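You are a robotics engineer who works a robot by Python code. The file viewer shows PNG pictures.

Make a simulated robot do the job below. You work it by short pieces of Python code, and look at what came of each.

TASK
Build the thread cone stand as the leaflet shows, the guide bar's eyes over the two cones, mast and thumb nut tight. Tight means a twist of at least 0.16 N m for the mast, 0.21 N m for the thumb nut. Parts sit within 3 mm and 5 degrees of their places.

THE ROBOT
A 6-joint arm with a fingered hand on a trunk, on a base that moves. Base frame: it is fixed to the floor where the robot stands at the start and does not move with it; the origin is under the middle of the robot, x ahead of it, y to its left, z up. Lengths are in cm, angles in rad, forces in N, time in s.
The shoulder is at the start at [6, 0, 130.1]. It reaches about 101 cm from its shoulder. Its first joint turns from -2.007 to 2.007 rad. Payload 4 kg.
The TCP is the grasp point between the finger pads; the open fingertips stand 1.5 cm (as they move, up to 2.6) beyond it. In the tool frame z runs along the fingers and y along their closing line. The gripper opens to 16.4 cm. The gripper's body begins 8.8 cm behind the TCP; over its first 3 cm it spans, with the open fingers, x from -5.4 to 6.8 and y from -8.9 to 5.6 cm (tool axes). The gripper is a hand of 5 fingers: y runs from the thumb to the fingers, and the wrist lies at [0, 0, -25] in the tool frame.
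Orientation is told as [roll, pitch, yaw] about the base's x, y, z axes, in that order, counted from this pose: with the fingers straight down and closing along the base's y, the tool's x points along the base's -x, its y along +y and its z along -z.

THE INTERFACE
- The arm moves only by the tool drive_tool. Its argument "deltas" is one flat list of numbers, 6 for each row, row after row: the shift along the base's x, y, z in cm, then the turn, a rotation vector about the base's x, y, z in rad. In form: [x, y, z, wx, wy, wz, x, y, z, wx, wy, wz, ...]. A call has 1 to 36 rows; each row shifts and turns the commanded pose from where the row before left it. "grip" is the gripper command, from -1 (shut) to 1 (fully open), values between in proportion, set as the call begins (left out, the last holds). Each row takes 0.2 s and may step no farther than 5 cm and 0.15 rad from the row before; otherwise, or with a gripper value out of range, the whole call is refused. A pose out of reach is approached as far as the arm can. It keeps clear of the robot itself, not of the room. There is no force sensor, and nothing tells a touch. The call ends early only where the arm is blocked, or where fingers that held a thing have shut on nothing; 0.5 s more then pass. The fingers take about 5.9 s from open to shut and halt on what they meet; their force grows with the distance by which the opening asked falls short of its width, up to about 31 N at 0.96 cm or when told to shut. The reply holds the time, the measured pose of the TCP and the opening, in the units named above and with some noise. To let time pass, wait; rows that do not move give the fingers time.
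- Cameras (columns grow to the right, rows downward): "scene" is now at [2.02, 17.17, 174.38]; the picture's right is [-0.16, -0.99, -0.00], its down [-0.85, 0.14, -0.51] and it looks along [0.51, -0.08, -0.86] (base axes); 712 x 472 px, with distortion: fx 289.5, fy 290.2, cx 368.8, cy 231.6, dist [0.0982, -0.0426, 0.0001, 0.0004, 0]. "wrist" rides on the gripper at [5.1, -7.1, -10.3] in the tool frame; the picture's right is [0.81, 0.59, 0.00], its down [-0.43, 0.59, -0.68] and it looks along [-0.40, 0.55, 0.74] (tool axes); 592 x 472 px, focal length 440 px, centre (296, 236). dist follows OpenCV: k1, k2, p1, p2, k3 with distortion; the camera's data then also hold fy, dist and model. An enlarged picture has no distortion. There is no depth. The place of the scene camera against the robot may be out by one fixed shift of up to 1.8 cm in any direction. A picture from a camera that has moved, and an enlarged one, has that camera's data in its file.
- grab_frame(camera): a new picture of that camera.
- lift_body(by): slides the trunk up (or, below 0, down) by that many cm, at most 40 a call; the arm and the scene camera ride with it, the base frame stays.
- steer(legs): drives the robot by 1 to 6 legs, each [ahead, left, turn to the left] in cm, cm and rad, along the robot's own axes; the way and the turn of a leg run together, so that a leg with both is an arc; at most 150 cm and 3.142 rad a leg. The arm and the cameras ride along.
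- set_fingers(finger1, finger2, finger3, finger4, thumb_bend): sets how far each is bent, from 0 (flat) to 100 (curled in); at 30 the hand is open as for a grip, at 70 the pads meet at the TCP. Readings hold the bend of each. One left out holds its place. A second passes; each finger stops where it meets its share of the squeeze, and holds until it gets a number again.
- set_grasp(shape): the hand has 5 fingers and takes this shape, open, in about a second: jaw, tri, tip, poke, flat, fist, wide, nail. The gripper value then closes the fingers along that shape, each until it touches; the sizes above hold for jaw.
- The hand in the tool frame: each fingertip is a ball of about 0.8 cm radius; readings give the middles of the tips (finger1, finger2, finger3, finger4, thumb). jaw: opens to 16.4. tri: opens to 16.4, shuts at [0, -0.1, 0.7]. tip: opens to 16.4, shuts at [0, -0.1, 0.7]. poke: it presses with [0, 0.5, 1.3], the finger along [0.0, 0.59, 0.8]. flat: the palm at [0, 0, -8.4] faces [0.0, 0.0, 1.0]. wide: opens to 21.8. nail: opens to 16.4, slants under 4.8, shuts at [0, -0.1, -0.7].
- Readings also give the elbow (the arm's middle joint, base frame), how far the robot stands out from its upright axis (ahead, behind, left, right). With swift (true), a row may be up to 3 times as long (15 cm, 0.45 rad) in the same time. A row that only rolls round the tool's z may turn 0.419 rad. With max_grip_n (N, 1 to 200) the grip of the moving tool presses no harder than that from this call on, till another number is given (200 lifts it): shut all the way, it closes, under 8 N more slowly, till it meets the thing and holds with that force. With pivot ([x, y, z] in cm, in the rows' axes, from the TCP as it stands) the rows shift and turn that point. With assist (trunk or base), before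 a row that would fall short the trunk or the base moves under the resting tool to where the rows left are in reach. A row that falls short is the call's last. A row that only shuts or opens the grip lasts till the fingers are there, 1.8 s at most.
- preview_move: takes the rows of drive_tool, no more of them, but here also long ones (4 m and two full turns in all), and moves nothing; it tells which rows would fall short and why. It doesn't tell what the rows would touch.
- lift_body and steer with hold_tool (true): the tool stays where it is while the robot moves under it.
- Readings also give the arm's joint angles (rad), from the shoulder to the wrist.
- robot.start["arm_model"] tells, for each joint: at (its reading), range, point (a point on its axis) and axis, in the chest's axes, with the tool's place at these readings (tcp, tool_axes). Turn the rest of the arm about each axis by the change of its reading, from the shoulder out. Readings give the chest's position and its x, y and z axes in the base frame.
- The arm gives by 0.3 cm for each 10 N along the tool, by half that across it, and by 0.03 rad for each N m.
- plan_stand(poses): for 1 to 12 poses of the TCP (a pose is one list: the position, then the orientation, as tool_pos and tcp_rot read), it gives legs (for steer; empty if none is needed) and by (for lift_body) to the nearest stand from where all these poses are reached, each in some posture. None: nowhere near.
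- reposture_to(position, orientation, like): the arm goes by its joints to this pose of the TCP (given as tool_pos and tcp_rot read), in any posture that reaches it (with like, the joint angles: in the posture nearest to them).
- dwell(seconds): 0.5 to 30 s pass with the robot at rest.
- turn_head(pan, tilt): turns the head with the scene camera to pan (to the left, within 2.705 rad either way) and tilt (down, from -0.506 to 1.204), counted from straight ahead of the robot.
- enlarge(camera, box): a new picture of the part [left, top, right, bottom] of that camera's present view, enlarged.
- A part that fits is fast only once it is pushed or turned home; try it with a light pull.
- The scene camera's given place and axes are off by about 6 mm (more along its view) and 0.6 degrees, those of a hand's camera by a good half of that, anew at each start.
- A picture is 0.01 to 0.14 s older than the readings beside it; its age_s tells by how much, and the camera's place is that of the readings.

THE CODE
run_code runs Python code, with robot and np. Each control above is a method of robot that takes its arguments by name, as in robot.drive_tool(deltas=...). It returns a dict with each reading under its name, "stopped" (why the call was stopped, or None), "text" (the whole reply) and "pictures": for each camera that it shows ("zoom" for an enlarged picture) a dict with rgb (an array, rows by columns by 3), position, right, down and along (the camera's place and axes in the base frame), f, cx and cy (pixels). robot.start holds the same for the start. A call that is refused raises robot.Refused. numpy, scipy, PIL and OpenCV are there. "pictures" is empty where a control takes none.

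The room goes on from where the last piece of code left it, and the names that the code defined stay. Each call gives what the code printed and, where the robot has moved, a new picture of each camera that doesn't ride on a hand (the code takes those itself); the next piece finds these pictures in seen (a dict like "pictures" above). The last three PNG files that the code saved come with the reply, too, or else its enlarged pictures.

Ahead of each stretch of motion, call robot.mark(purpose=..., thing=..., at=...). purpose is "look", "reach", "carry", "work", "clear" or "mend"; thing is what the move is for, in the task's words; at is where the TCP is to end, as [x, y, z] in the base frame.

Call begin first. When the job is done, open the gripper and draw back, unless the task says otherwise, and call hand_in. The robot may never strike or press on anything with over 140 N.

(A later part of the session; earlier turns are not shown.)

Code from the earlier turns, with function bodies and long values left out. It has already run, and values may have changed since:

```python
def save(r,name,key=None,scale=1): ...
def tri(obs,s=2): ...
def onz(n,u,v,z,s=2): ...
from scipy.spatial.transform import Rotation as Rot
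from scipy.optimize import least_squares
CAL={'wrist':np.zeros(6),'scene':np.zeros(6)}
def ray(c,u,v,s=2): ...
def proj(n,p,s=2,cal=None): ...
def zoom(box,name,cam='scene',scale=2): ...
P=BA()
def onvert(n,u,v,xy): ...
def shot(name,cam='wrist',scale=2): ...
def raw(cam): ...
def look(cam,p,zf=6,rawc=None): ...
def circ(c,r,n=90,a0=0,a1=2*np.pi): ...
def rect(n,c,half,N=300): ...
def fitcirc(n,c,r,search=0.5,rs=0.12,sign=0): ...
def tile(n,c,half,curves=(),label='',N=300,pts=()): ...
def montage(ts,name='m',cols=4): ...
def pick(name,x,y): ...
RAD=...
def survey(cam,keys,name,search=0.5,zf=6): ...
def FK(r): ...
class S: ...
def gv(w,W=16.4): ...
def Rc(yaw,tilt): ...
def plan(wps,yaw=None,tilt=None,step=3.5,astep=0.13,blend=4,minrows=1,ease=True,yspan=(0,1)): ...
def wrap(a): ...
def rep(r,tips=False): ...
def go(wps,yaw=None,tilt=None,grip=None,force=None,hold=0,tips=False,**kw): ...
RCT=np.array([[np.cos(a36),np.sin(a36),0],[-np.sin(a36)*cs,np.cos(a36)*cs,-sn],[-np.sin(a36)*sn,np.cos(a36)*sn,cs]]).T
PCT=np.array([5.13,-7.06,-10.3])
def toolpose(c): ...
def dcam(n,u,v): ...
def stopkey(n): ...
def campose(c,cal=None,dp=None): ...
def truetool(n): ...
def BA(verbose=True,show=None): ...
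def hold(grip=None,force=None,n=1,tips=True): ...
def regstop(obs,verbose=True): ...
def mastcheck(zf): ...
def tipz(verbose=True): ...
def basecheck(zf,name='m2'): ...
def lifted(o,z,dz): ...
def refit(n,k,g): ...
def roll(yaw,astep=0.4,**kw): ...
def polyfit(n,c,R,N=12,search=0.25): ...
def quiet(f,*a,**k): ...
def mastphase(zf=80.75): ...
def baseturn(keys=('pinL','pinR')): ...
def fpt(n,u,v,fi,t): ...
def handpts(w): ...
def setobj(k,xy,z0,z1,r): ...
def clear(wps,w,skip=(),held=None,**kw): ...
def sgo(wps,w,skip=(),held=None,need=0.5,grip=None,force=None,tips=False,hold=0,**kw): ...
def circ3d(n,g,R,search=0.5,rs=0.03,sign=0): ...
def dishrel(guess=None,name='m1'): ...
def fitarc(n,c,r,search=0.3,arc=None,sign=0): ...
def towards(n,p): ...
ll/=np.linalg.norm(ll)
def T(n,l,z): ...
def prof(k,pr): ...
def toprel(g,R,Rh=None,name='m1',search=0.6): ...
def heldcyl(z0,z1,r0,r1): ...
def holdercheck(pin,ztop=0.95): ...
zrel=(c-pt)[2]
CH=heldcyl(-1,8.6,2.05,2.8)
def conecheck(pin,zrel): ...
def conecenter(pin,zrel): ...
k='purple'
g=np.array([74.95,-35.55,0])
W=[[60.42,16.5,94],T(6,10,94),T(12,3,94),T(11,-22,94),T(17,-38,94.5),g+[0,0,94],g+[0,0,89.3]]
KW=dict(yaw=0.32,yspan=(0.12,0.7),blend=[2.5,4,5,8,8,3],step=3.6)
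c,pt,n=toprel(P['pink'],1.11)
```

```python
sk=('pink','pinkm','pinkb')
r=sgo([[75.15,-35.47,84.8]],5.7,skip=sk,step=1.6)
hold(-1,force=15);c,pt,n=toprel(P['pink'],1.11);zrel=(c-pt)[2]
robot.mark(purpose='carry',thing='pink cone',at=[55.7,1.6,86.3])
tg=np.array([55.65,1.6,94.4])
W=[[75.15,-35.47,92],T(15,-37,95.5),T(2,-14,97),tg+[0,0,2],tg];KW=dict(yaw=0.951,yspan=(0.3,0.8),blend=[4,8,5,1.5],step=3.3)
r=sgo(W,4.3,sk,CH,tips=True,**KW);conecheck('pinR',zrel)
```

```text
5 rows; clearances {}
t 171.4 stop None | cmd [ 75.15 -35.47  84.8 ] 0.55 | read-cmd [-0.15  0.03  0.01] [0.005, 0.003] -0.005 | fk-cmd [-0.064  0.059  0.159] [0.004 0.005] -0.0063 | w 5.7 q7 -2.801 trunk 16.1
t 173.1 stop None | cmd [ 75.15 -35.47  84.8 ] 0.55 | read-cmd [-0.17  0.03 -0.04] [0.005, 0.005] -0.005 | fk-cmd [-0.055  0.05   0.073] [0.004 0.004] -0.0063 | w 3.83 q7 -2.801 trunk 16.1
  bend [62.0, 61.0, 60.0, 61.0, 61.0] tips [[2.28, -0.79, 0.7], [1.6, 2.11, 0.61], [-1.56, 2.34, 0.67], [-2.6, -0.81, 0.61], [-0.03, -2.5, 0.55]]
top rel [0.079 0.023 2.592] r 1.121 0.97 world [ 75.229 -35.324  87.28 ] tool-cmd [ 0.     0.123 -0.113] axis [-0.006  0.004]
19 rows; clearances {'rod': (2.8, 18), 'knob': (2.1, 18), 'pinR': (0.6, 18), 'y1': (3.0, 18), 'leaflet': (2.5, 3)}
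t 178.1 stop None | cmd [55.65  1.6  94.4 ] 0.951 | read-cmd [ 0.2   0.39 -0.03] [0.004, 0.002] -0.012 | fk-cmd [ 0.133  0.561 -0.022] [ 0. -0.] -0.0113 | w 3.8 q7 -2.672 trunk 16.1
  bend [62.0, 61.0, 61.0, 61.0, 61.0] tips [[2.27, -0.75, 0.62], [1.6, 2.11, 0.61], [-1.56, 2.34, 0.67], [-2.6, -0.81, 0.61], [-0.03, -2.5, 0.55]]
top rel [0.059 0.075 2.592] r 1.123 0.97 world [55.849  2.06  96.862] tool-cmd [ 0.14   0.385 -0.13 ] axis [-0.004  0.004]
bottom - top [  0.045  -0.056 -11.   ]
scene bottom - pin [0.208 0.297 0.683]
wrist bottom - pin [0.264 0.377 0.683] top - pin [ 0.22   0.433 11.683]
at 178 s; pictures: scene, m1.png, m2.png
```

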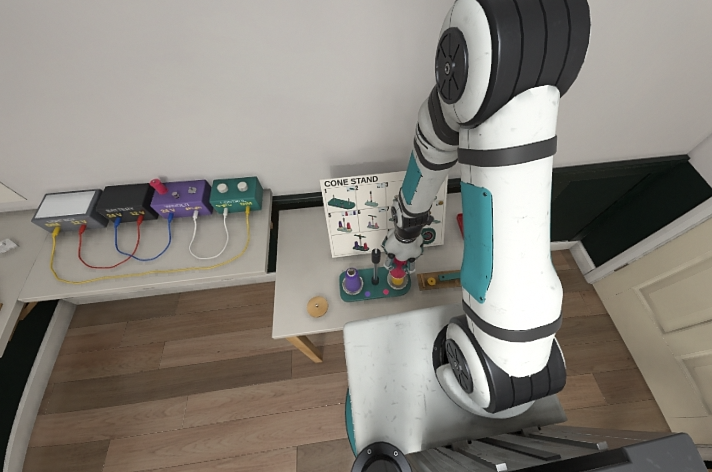

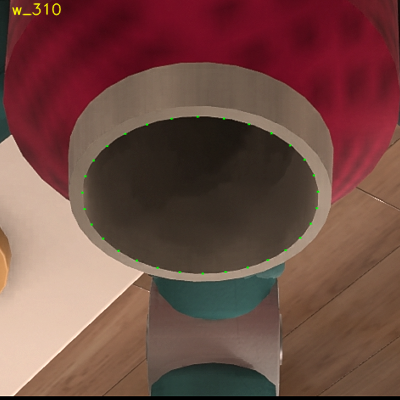

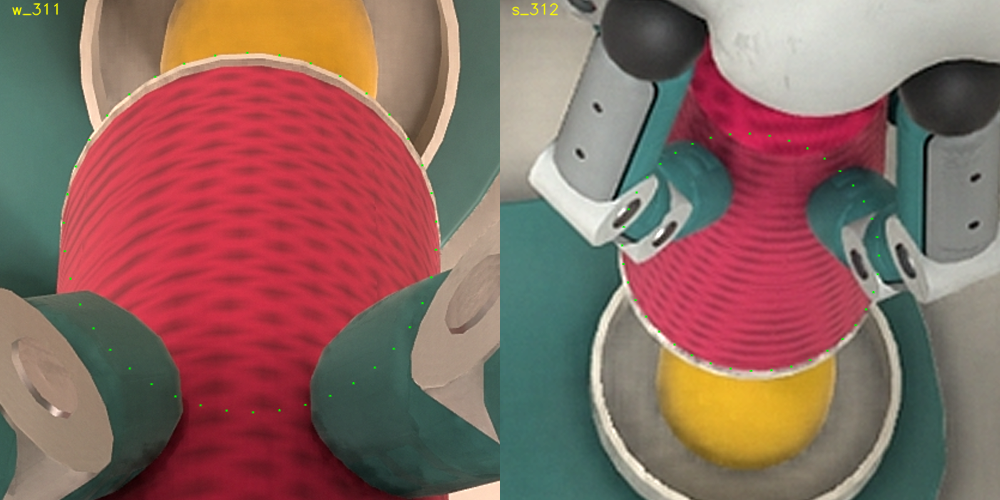

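```python
r=sgo([[55.52,1.3,92],[55.57,1.3,86.4]],4.3,sk+('pinR','y1'),step=1.4,blend=1,tips=True)
conecenter('pinR',zrel)
```

```text
8 rows; clearances {'rod': (2.8, 0), 'knob': (2.1, 0)}
t 180.0 stop None | cmd [55.57  1.3  86.4 ] 0.951 | read-cmd [0.12 0.11 0.11] [0.004, 0.003] -0.012 | fk-cmd [0.097 0.243 0.091] [0.001 0.001] -0.0134 | w 3.78 q7 -2.716 trunk 16.1
  bend [62.0, 61.0, 61.0, 61.0, 61.0] tips [[2.34, -0.69, 0.53], [1.52, 2.09, 0.6], [-1.56, 2.34, 0.67], [-2.6, -0.81, 0.61], [-0.03, -2.5, 0.55]]
top rel [0.054 0.097 2.592] r 1.121 0.94 world [55.656  1.625 89.07 ] tool-cmd [0.032 0.228 0.078] axis [-0.004  0.002]
wrist: cone-dish [ 0.112 -0.207 -0.4  ] top-dish [ 0.07  -0.148 10.2  ] | scene: cone-dish [-0.207  0.464 -0.4  ] dish-pin [-0.073 -0.038  0.   ]
at 180 s; pictures: scene, m1.png, m2.png
```

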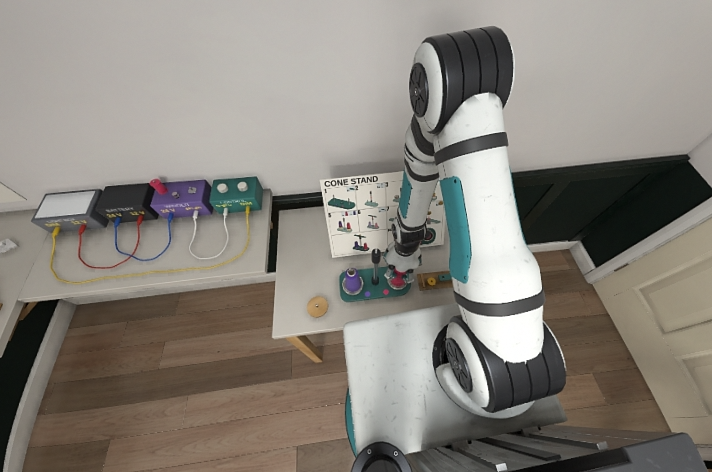

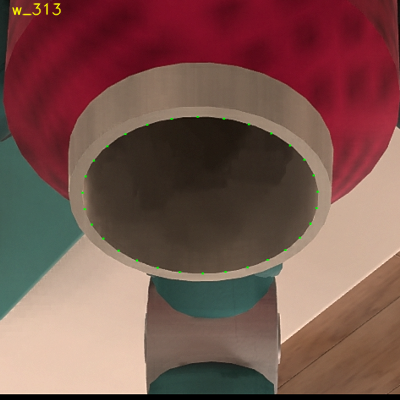

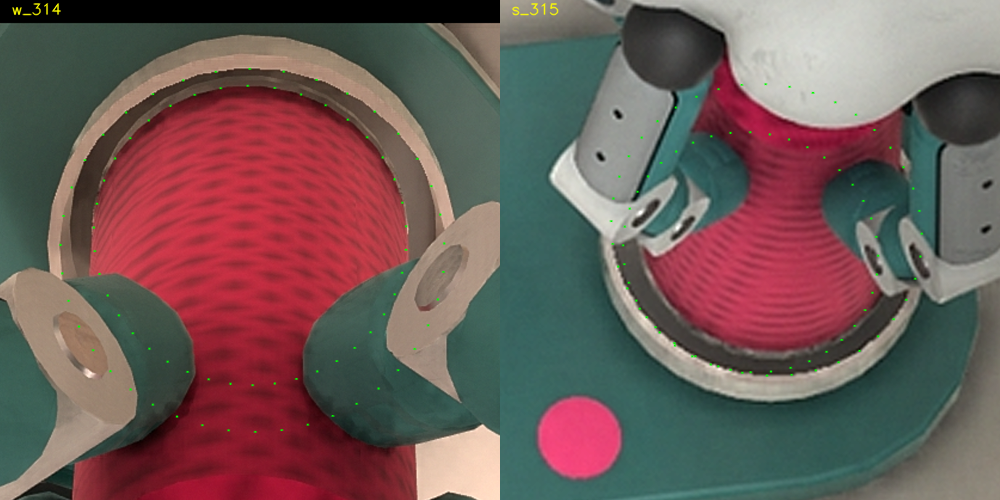

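```python
r=go([[55.55,1.5,86.4],[55.55,1.5,86.25]],step=0.2,blend=0.05)
conecenter('pinR',zrel)
```

```text
t 180.8 stop None | cmd [55.55  1.5  86.25] 0.951 | read-cmd [0.15 0.05 0.16] [0.001, 0.003] -0.004 | fk-cmd [0.029 0.182 0.23 ] [0.001 0.002] -0.0065 | w 3.8 q7 -2.717 trunk 16.1
top rel [0.059 0.125 2.592] r 1.127 0.94 world [55.544  1.626 88.959] tool-cmd [-0.065  0.001  0.117] axis [-0.002  0.003]
wrist: cone-dish [ 0.027 -0.053 -0.511] top-dish [-0.002  0.012 10.089] | scene: cone-dish [-0.438  0.138 -0.511] dish-pin [-0.073 -0.023  0.   ]
at 181 s; pictures: scene, m1.png, m2.png
```

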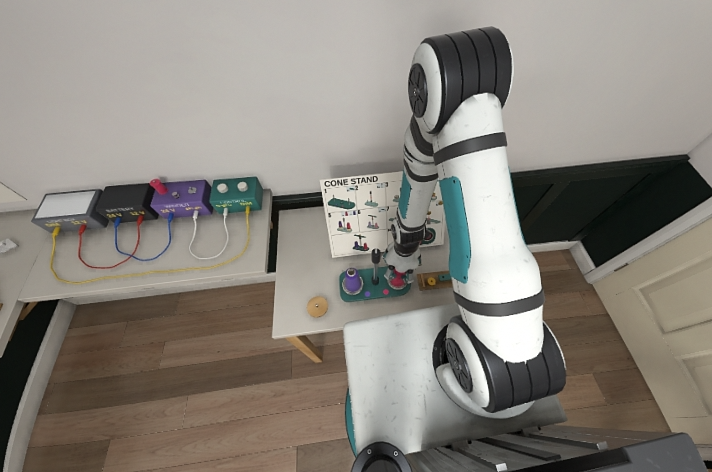

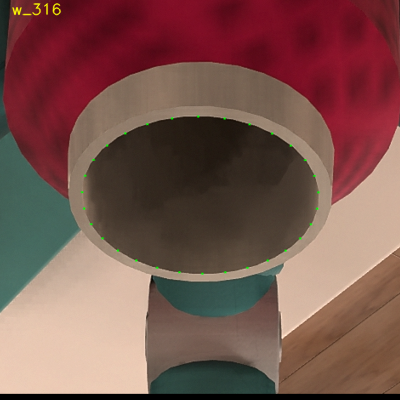

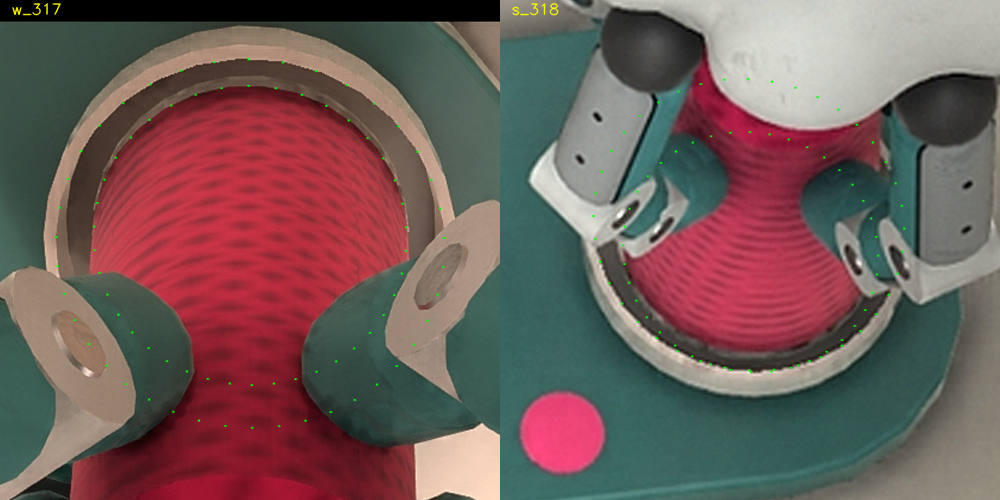

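```python
robot.mark(purpose='clear',thing='pink cone',at=[52.5,-8,95])
hold(gv(5.7))
k='pink';setobj(k,P['pinR'],78,89,1.3);setobj(k+'m',P['pinR'],78,87.9,2.15);setobj(k+'b',P['pinR'],78,84.2,2.55)
r=sgo([[55.55,1.5,95],[52.5,-8,95]],5.7,yaw=0.5,yspan=(0.45,1),blend=4,step=3.3,astep=0.148)
P['pinkF']=np.array([*P['pinR'][:2],88.98]);RAD['pinkF']=1.11
s=survey('scene',['purpleF','pinkF','dotP','dotR','mtip'],'m2',search=0.3)
c=P['barM'];bd=(P['barL']-P['barR']);bd/=np.linalg.norm(bd);bn=np.array([bd[1],-bd[0],0])
def box(c,L,Wd,bd=bd):
    bn=np.array([bd[1],-bd[0],0]);t=np.linspace(-1,1,30)[:,None];s=np.linspace(-1,1,6)[:,None]
    return np.vstack([c+t*bd*L/2+bn*Wd/2,c+t*bd*L/2-bn*Wd/2,c+s*bn*Wd/2+bd*L/2,c+s*bn*Wd/2-bd*L/2])
cv=[box(c,18.3,2.2),box(c-[0,0,.8],18.3,2.2),circ(P['nut'],1.4,24),circ(P['nut']-[0,0,1.2],1.4,24),circ(P['washer'],1.1,24),circ(P['washer']-[0,0,.4],1.1,24)]
for nm,(a,b) in {'cornerL':(('p3',416,452),('wb',832,411)),'cornerL2':(('p3',415,516),('wb',932,386))}.items():
    q=tri([a,b])[0]-c;print(nm,q@bd,q@bn,q[2])
for nm,(a,b) in {'ribL':(('p3',612,597),('wb',916,124)),'ribR':(('p3',891,630),('wa',598,650))}.items():
    q=tri([a,b])[0]-c;print(nm,q@bd,q@bn,q[2])
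montage([tile('wb',P['barL']+bd*2,4.5,cv,N=700),tile('wa',P['barR']-bd*2,4,cv,N=700)],'m1')
```

```text
t 182.2 stop None | cmd [55.55  1.5  86.25] 0.951 | read-cmd [ 0.05  0.07 -0.01] [0.001, 0.0] -0.008 | fk-cmd [-0.046  0.268  0.009] [0.002 0.003] -0.0054 | w 5.77 q7 -2.716 trunk 16.1
  bend [56.0, 56.0, 56.0, 56.0, 56.0] tips [[3.47, -1.12, 0.65], [2.22, 2.91, 0.71], [-2.27, 2.97, 0.63], [-3.52, -1.08, 0.72], [0.0, -3.61, 0.57]]
8 rows; clearances {'rod': (2.7, 1), 'knob': (2.0, 1), 'pinR': (2.4, 0), 'y1': (2.7, 0), 'pink': (1.4, 0), 'pinkb': (1.2, 0), 'pinkm': (0.6, 1)}
t 184.4 stop None | cmd [52.5 -8.  95. ] 0.5 | read-cmd [ 0.02  0.06 -0.04] [0.004, -0.002] -0.005 | fk-cmd [-0.063  0.211 -0.003] [ 0.002 -0.001] -0.0051 | w 5.77 q7 -2.562 trunk 16.1
purpleF s_319 [-0.011 -0.145  0.   ] 1.113 1.0
pinkF s_320 [-0.046 -0.098  0.   ] 1.111 1.0
dotP s_321 [ 0.027 -0.037  0.   ] 0.907 1.0
dotR s_322 [ 0.02  -0.022  0.   ] 0.916 1.0
mtip s_323 [-0.273  0.23   0.   ] 0.184 0.53
cornerL 9.233483061711784 1.0405418768726646 -0.0703820122291745
cornerL2 9.275933932482362 -1.0917218054165463 -0.09346940308853391
ribL 3.4311837031296486 -2.8453244911879345 -0.8665020292634864
ribR -4.598147319286583 -3.213305018355199 -0.8538792883081356
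at 184 s; pictures: scene, m2.png, m1.png
```

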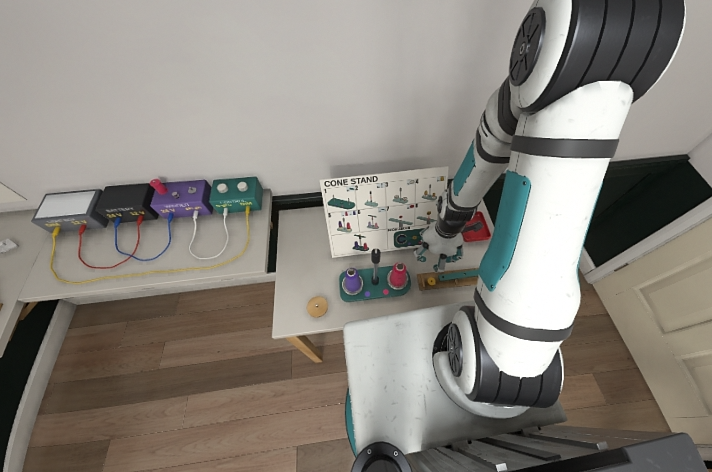

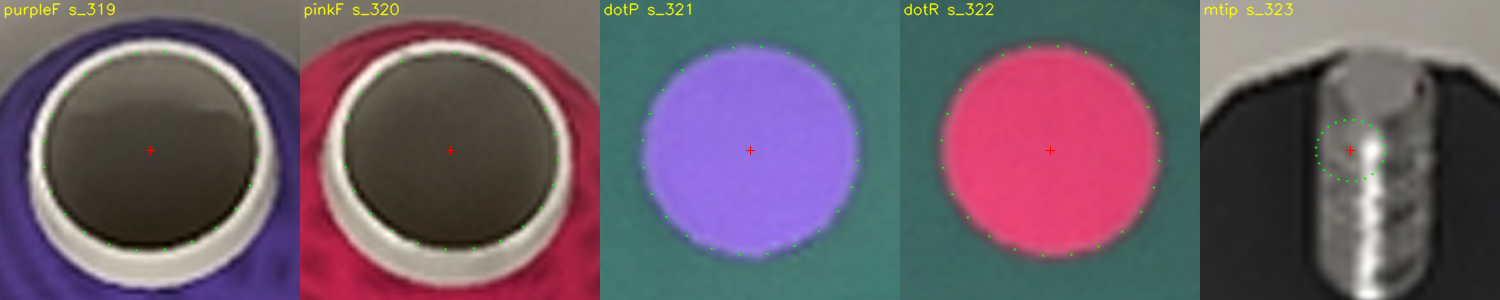

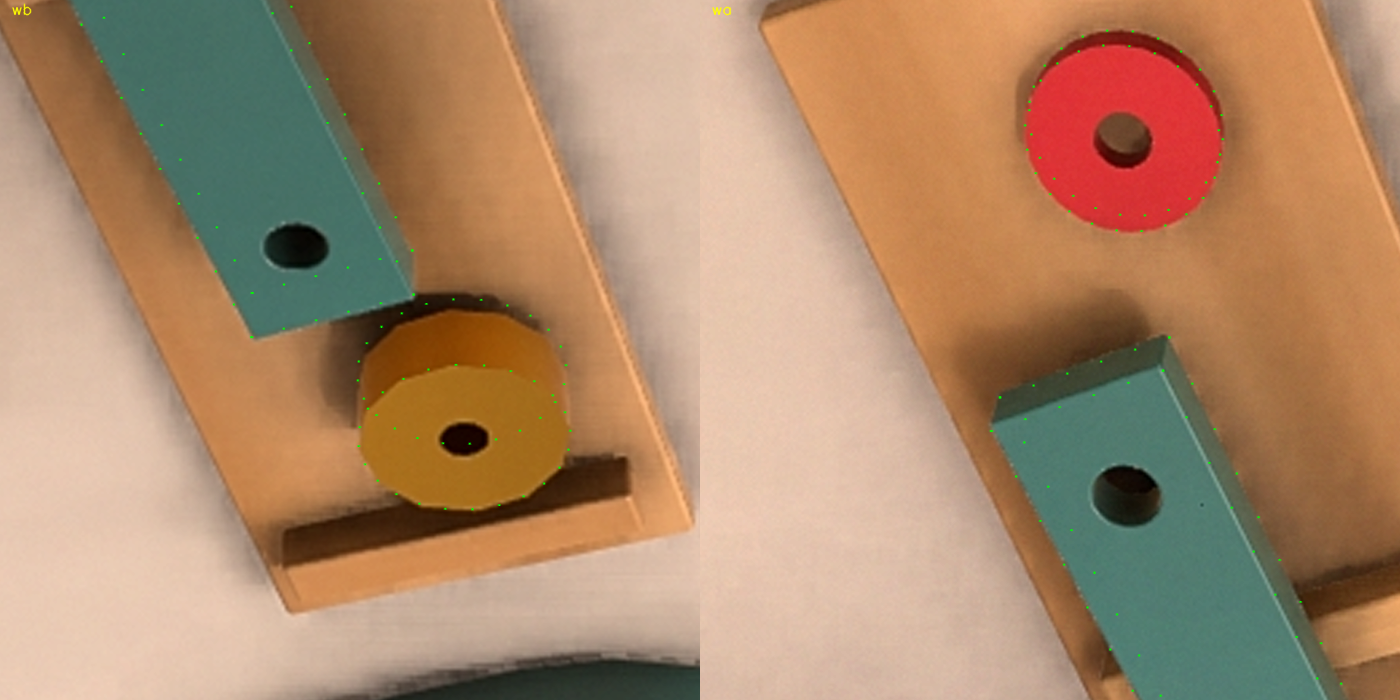

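```python
robot.mark(purpose='reach',thing='guide bar',at=[47.55,-20.7,78.7])
r=robot.set_grasp(shape='tri');rep(r,True)
yb=np.arctan2(bd[1],bd[0])-np.pi;print(yb)
g=np.array([47.6,-20.75,0])
r=go([g+[0,0,91],g+[0,0,81.6]],yaw=yb+0.006,grip=gv(3.8),blend=8,yspan=(0,0.96),astep=0.148,tips=True)
shot('w13');c,pt,n=toprel(P['barM'],0.36)
```

```text
t 185.3 stop None | cmd [52.5 -8.  95. ] 0.5 | read-cmd [ 0.01  0.07 -0.04] [0.002, 0.0] -0.005 | fk-cmd [-0.209  0.157  0.023] [ 0.002 -0.001] -0.0052 | w 15.66 q7 -2.559 trunk 16.1
  bend [14.0, 31.0, 31.0, 9.0, 32.0] tips [[10.38, -3.48, -0.42], [5.16, 7.19, 0.74], [-5.19, 7.19, 0.77], [-10.93, -3.5, -0.8], [0.01, -8.86, 0.73]]
-1.8421058545195295
t 190.3 stop None | cmd [ 47.6  -20.75  81.6 ] -1.836 | read-cmd [ 0.05  0.13 -0.07] [0.002, 0.001] -0.0059 | fk-cmd [-0.05   0.196 -0.047] [0.003 0.002] -0.0063 | w 3.86 q7 -0.733 trunk 16.1
  bend [0.0, 61.0, 61.0, 0.0, 61.0] tips [[11.29, -3.52, -1.18], [1.63, 2.18, 0.6], [-1.5, 2.11, 0.61], [-11.22, -3.62, -1.17], [-0.06, -2.65, 0.66]]
top rel [ 0.001  0.199 -3.13 ] r 0.364 0.82 world [ 47.575 -20.485  78.435] tool-cmd [-0.027  0.066 -0.035] axis [ 0.004 -0.001]
at 190 s; pictures: scene, w13.png, m1.png
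```

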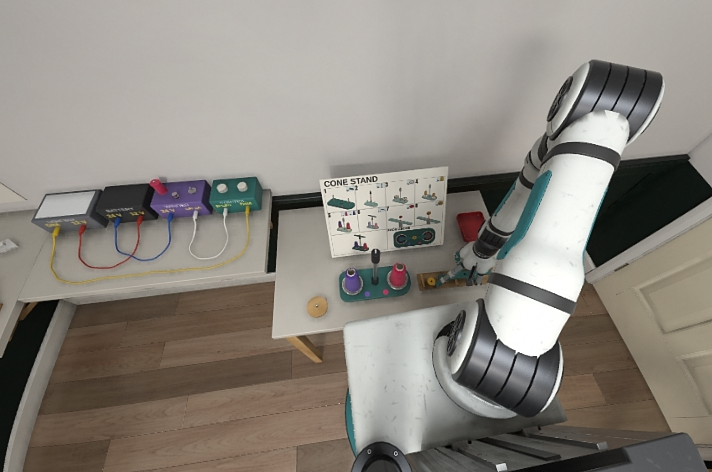

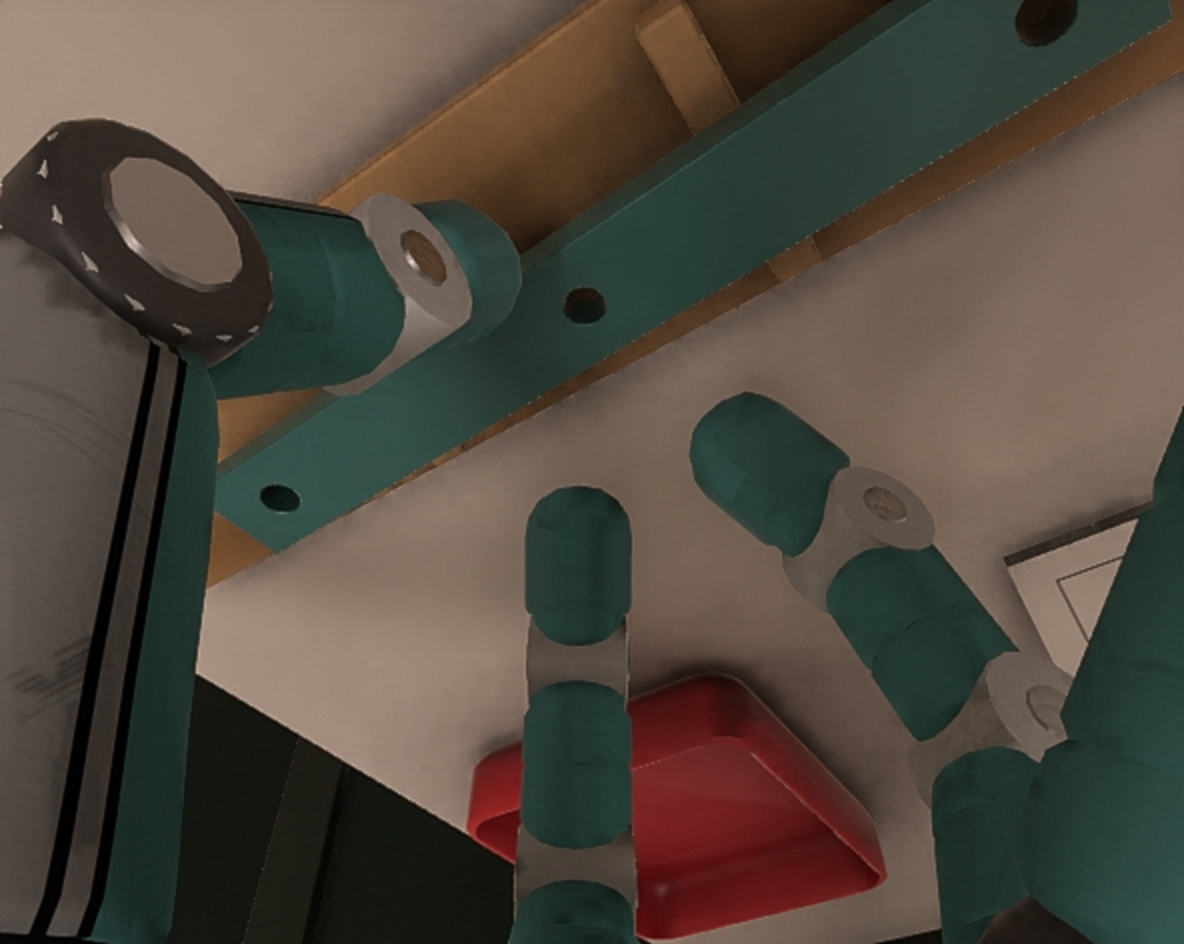

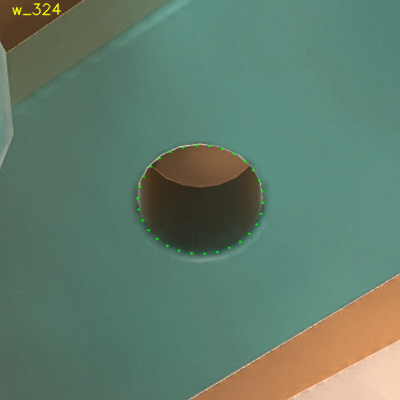

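```python
def barpose(g,d,name='m1',search=0.4):
    rc=raw('wrist');pt,Rt=truetool(rc);o,_=campose(rc);q={};ts=[]
    for k,s,R in(('L',7.826,0.41),('M',0,0.37),('R',-7.826,0.41)):
        n=look('wrist',g+s*d,6,rc)
        if n is None: continue
        c,rr,ql=fitcirc(n,g+s*d,R,search,0.06,sign=1);ts.append(tile(n,c,0.9,[circ(c,rr,24)],k+' %.3f %.2f'%(rr,ql),N=400))
        if ql>0.45:q[k]=(c,s)
    montage(ts,name);ks=list(q);(a,sa),(b,sb)=q[ks[0]],q[ks[-1]];k=(sa-sb)/np.linalg.norm(a-b)
    m=o+((q['M'][0] if 'M' in q else (a+b)/2)-o)*k;ang=np.arctan2(*(a-b)[1::-1])
    print(ks,'bar rel',m-pt,'world',m,'angle',round(np.degrees(ang),2),'tool yaw',round(np.degrees(np.arctan2(Rt[1,0],Rt[0,0])),2),'tool-cmd',pt-S.pos);return m,pt,ang
m,pt,ang=barpose(P['barM'],bd)
tg=S.pos+(m-pt)+[0.19,-0.05,0.3];print(tg)
assert abs(tg[2]-78.75)<0.25
r=go([tg+[0,0,1.8],tg],step=1.2,blend=0.8);m,pt,ang=barpose(P['barM'],bd)
hold(-1,force=8);m,pt,ang=barpose(P['barM'],bd);shot('w13')
```

```text
['M', 'R'] bar rel [-0.03   0.24  -3.029] world [ 47.544 -20.443  78.536] angle 74.45 tool yaw 74.43 tool-cmd [-0.027  0.066 -0.035]
[ 47.76  -20.56   78.871]
t 191.4 stop None | cmd [ 47.76  -20.56   78.871] -1.836 | read-cmd [ 0.05   0.17  -0.021] [-0.003, 0.0] -0.0059 | fk-cmd [-0.123  0.253 -0.008] [-0.003  0.002] -0.0073 | w 3.86 q7 -0.763 trunk 16.1
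['L', 'M', 'R'] bar rel [-0.181 -0.004 -0.362] world [ 47.577 -20.423  78.426] angle 74.44 tool yaw 74.33 tool-cmd [-0.002  0.141 -0.083]
t 192.9 stop None | cmd [ 47.76  -20.56   78.871] -1.836 | read-cmd [0.04  0.17  0.009] [-0.004, 0.002] -0.0089 | fk-cmd [-0.094  0.22   0.034] [-0.002  0.001] -0.0073 | w 2.34 q7 -0.763 trunk 16.1
  bend [13.0, 65.0, 65.0, 13.0, 64.0] tips [[10.52, -3.38, -0.37], [1.0, 1.52, 0.58], [-1.06, 1.52, 0.59], [-10.54, -3.4, -0.33], [-0.03, -1.91, 0.59]]
['L', 'M'] bar rel [-0.319  0.028 -0.354] world [ 47.428 -20.393  78.454] angle 74.59 tool yaw 74.31 tool-cmd [-0.013  0.139 -0.063]
at 193 s; pictures: scene, m1.png, w13.png
```

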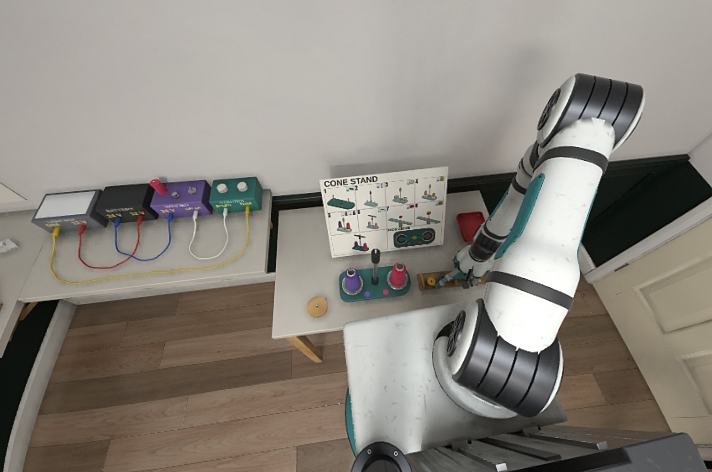

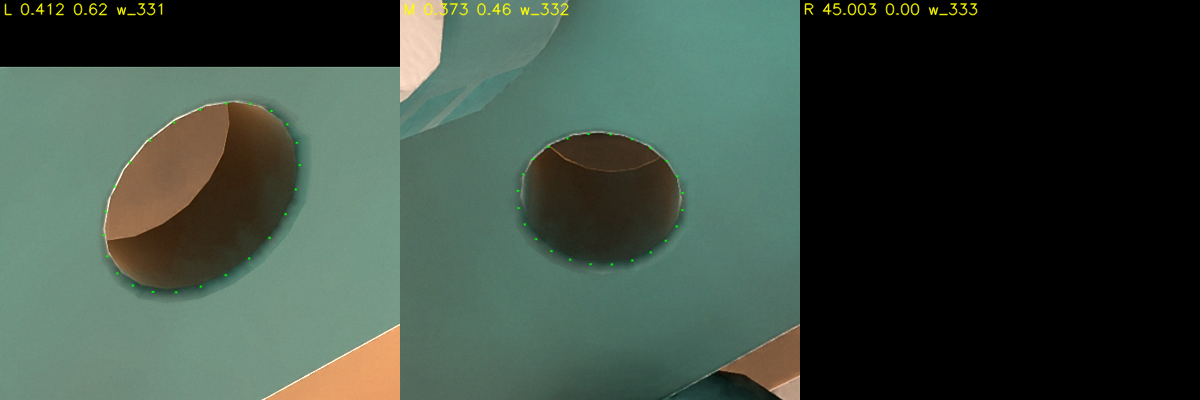

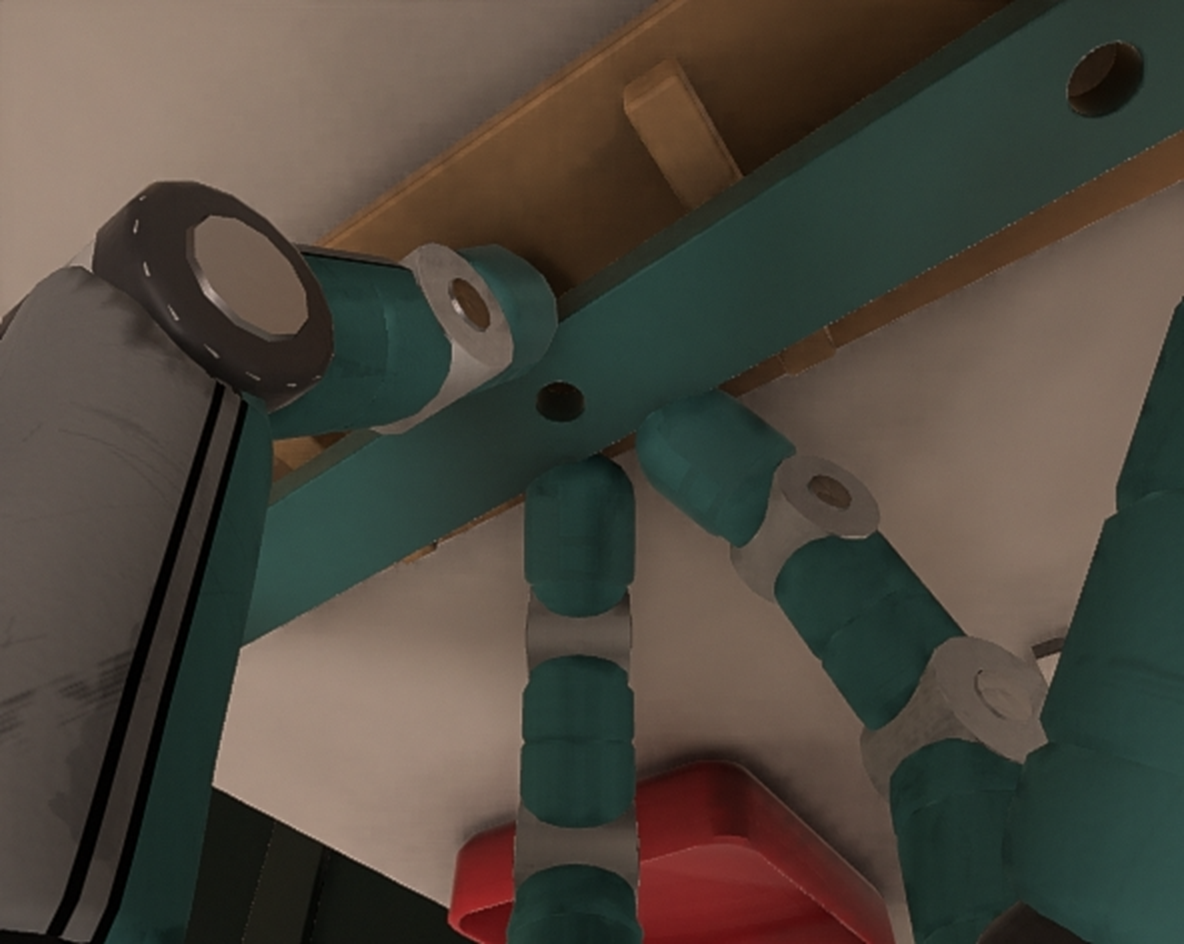

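```python
robot.mark(purpose='carry',thing='guide bar',at=[58.3,8.95,102.1])
rel0=m-pt
r=go([S.pos+[0,0,3]],step=1.2);pt,_=truetool(raw('wrist'));m,pt,ang=barpose(pt+rel0,bd)
assert np.linalg.norm(m-pt-rel0)<0.25
tg=np.array([58.25,8.9,104.9])
r=go([S.pos+[0,0,12],[55,-3,106.5],tg+[0,0,2],tg],yaw=S.yaw+np.radians(72.48-74.55),blend=[8,8,2],step=3.3,tips=True)
pt,_=truetool(raw('wrist'));m,pt,ang=barpose(pt+rel0,ll);shot('w13')
P['knob']=np.array([*P['stud'][:2],100.83]);n=look('wrist',P['knob'],3.5);ck=fitarc(n,P['knob'],1.28,0.5,(towards(n,P['knob'])+0.4,1.4));print('knob',ck,'hole-knob',m-ck)
montage([tile(n,ck,2.0,[circ(ck,1.28,36),circ(ck,0.3,16),circ(ck-[0,0,5],1.28,36)],N=700)],'m2')
```

```text
t 194.2 stop None | cmd [ 47.76  -20.56   81.871] -1.836 | read-cmd [0.28  0.13  0.189] [0.0, 0.004] -0.0079 | fk-cmd [-0.042  0.197  0.073] [0.    0.004] -0.0083 | w 2.12 q7 -0.684 trunk 16.1
Traceback (most recent call last):
  File "code74", line 3, in <module>
    r=go([S.pos+[0,0,3]],step=1.2);pt,_=truetool(raw('wrist'));m,pt,ang=barpose(pt+rel0,bd)
                                                                        ~~~~~~~^^^^^^^^^^^^
  File "code73", line 8, in barpose
    montage(ts,name);ks=list(q);(a,sa),(b,sb)=q[ks[0]],q[ks[-1]];k=(sa-sb)/np.linalg.norm(a-b)
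                                                ~~^^^
IndexError: list index out of range
at 194 s; pictures: scene, m1.png
```

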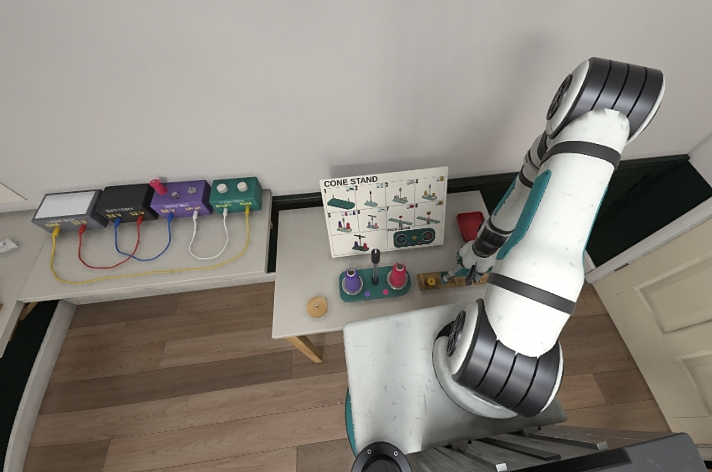

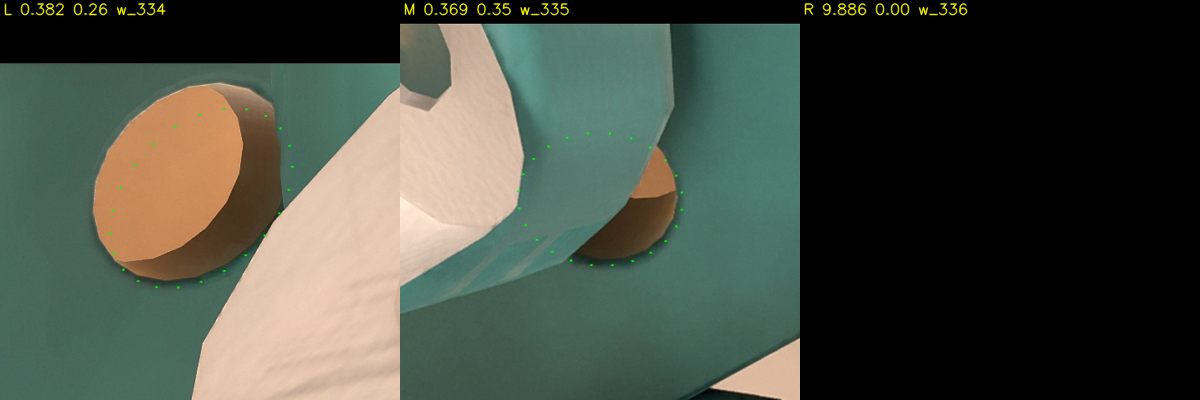

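```python
shot('w14');print(r['text'])
n=look('scene',S.pos-[0,0,2],4);montage([tile(n,S.pos-[0,0,2],14,N=800)],'m1')
```

```text
clock: 194.2
tool_pos: [48.04, -20.43, 82.06]
tcp_rot: [0.0, 0.004, -1.844]
grip_width: 2.12
shape: tri
bend: [27.0, 68.0, 68.0, 25.0, 65.0]
fingertips: [[8.93, -2.97, 0.48], [0.72, 1.16, 0.56], [-0.8, 1.18, 0.39], [-9.04, -2.98, 0.43], [0.04, -1.5, 0.53]]
joint angles: [0.599, 0.953, 0.0, 2.155, 0.108, 0.035, -0.684]
elbow: [44.23, -16.58, 147.57]
joints allow a turn about the tool's z of: [4.014, -2.793]
trunk travel left (down, up): [-82.9, 16.1]
robot x, y, heading: [18.11, 8.44, -0.255]
stands out: [42.3, 32.4, 30.8, 32.1]
chest position: [18.02, 8.2, 129.94]
chest axes: [[0.9688, -0.248, -0.0013], [0.248, 0.9688, 0.0002], [0.0012, -0.0006, 1.0]]
head pan, tilt: [-0.162, 1.031]
at 194 s; pictures: w14.png, m1.png
```

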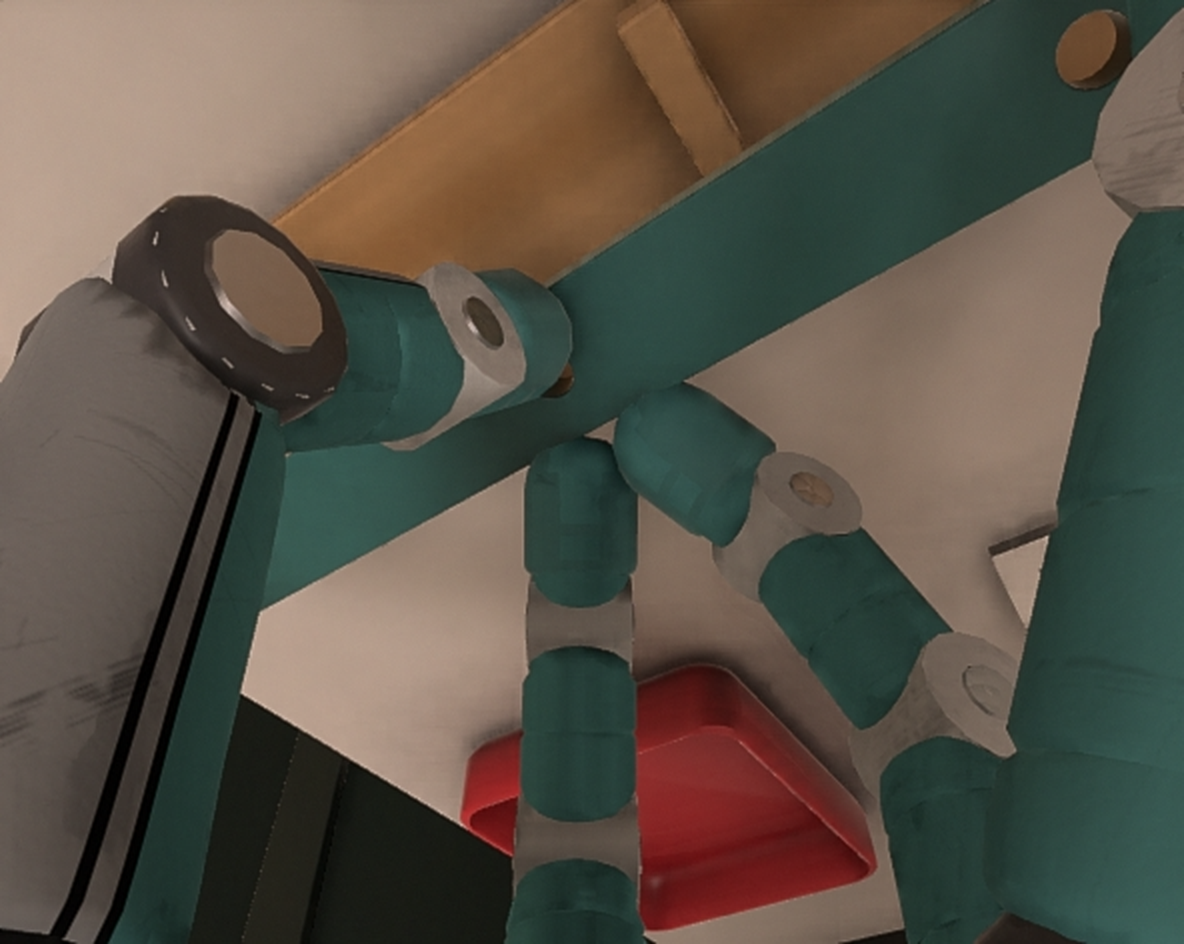

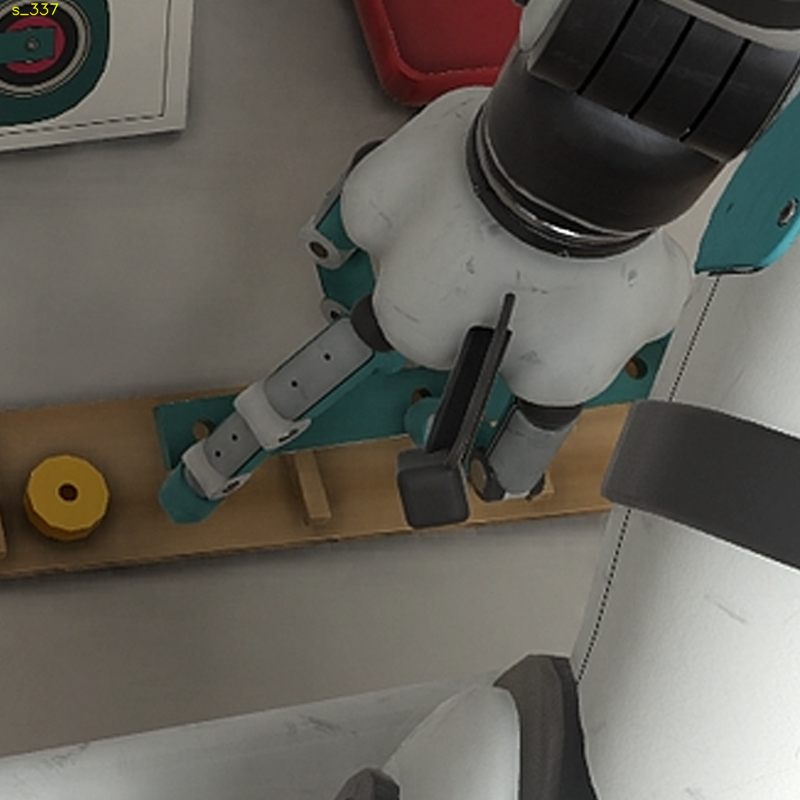

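```python
def toolray(n,u,v):
    e=CAL['wrist'];return PCT+RCT@e[:3],RCT@Rot.from_rotvec(e[3:]).as_matrix()@dcam(n,u,v)
pt,Rt=truetool('w14')
nA=look('wrist',pt+Rt@[3,-0.3,0.8],2.6)
ts=[tile('w_334',onz('w14',1092,50,pt[2]-0.8),0.75,N=700),tile('w_335',onz('w14',552,378,pt[2]-.8),0.75,N=700),tile(nA,pt+Rt@[3,-0.3,0.8],2.6,N=700)]
montage(ts,'m1',2)
```

```text
at 194 s; pictures: m1.png
```

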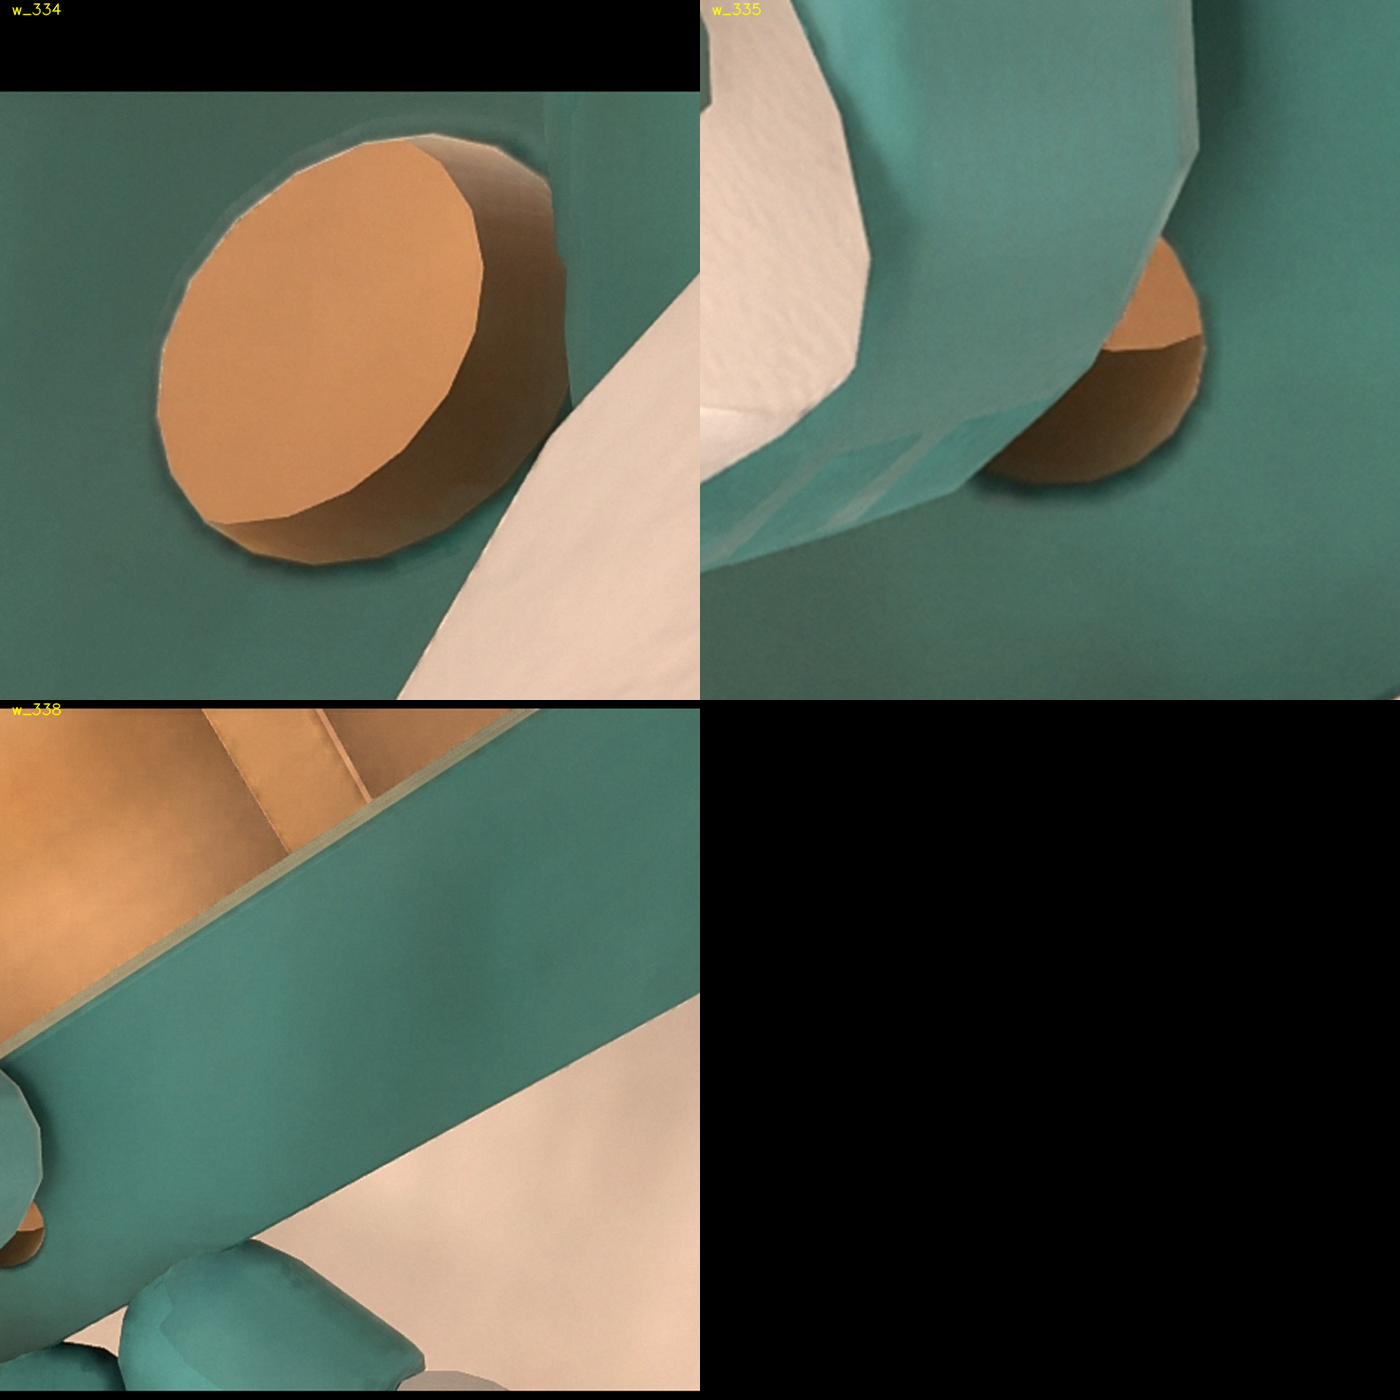

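```python
pk=lambda L:[toolray(*pick('m1',*q)) for q in L]
Ltop=pk([(158,415),(190,286),(296,175),(433,135),(498,148),(315,563),(382,556),(253,554),(511,482)])
Lbot=pk([(472,210),(483,267),(476,330),(449,393),(405,449),(349,492),(288,517)])
Mtop=pk([(1197,295),(1204,345),(1197,390),(1172,433),(1137,464),(1090,483),(1040,485)])
Mbot=pk([(1115,351),(1157,349),(1198,335)])
near=pk([(541,709),(270,886),(5,1060)]);far=pk([(699,994),(470,1119),(255,1238)])+[toolray('w14',262,610),toolray('w14',400,536)]
def res(x):
    R=Rot.from_euler('xyz',x[3:6]).as_matrix();r=[]
    def hit(o,d,z): o=(o-x[:3])@R;d=d@R;return o+d*(z-o[2])/d[2]
    for L,z,cx,rr in((Ltop,0.02,7.826,0.4),(Lbot,0.78,7.826,0.4),(Mtop,0.02,0,0.365),(Mbot,0.78,0,0.365)):
        r+=[np.hypot(*(hit(o,d,z)[:2]-[cx,0]))-rr for o,d in L]
    r+=[hit(o,d,0)[1]+x[6] for o,d in near]+[hit(o,d,0)[1]-x[6] for o,d in far]+[(x[6]-1.05)*.3]
    return np.array(r)
s=least_squares(res,[0,-0.3,0.8,-0.4,0,0,1.05]);print(s.x[:3],np.degrees(s.x[3:6]),s.x[6],np.abs(s.fun).max())
R=Rot.from_euler('xyz',s.x[3:6]).as_matrix()
print((np.array(r['fingertips'])-s.x[:3])@R)
for X in(-4.6,3.4):
  print([s.x[:3]+R@[X,y,z] for y in(-1.05,1.05) for z in(0,.8)])
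```

```text
[-0.042 -0.626  0.673] [-17.522   2.416  -0.905] 1.0865911849726246 0.01602112554470514
[[ 9.008 -2.156 -0.485]
 [ 0.738  1.739  0.463]
 [-0.774  1.806  0.238]
 [-8.941 -2.193 -1.344]
 [ 0.102 -0.79  -0.395]]
[array([-4.64 , -1.555,  1.183]), array([-4.604, -1.314,  1.945]), array([-4.635,  0.448,  0.551]), array([-4.599,  0.688,  1.314])]
[array([ 3.352, -1.681,  0.846]), array([ 3.388, -1.441,  1.608]), array([3.357, 0.322, 0.214]), array([3.393, 0.562, 0.976])]
at 194 s; pictures: none, as the robot has not moved
```

```python
robot.mark(purpose='mend',thing='guide bar',at=[47.76,-20.56,78.5])
r=go([[47.8,-20.57,79.3]],step=1.0,tips=True)
hold(gv(4.0));shot('w13');m,pt,ang=barpose(P['barM'],bd,search=0.7)
```

```text
t 195.3 stop None | cmd [ 47.8  -20.57  79.3 ] -1.836 | read-cmd [-0.03  0.15  0.13] [-0.004, 0.003] -0.0079 | fk-cmd [-0.141  0.137  0.076] [-0.001  0.001] -0.0073 | w 2.13 q7 -0.668 trunk 16.1
  bend [27.0, 68.0, 68.0, 27.0, 65.0] tips [[8.93, -2.97, 0.48], [0.72, 1.16, 0.56], [-0.8, 1.18, 0.39], [-8.86, -2.86, 0.52], [0.04, -1.5, 0.53]]
t 196.6 stop None | cmd [ 47.8  -20.57  79.3 ] -1.836 | read-cmd [-0.03  0.14  0.12] [-0.003, 0.002] -0.0069 | fk-cmd [-0.141  0.137  0.078] [-0.001  0.001] -0.0093 | w 4.02 q7 -0.668 trunk 16.1
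  bend [0.0, 60.0, 60.0, 0.0, 60.0] tips [[11.29, -3.65, -1.15], [1.56, 2.21, 0.74], [-1.62, 2.19, 0.68], [-11.16, -3.57, -0.99], [-0.01, -2.76, 0.57]]
['L', 'M', 'R'] bar rel [-0.476  0.113 -0.875] world [ 47.334 -20.385  78.381] angle 74.74 tool yaw 74.33 tool-cmd [ 0.01   0.072 -0.044]
at 197 s; pictures: scene, w13.png, m1.png
```

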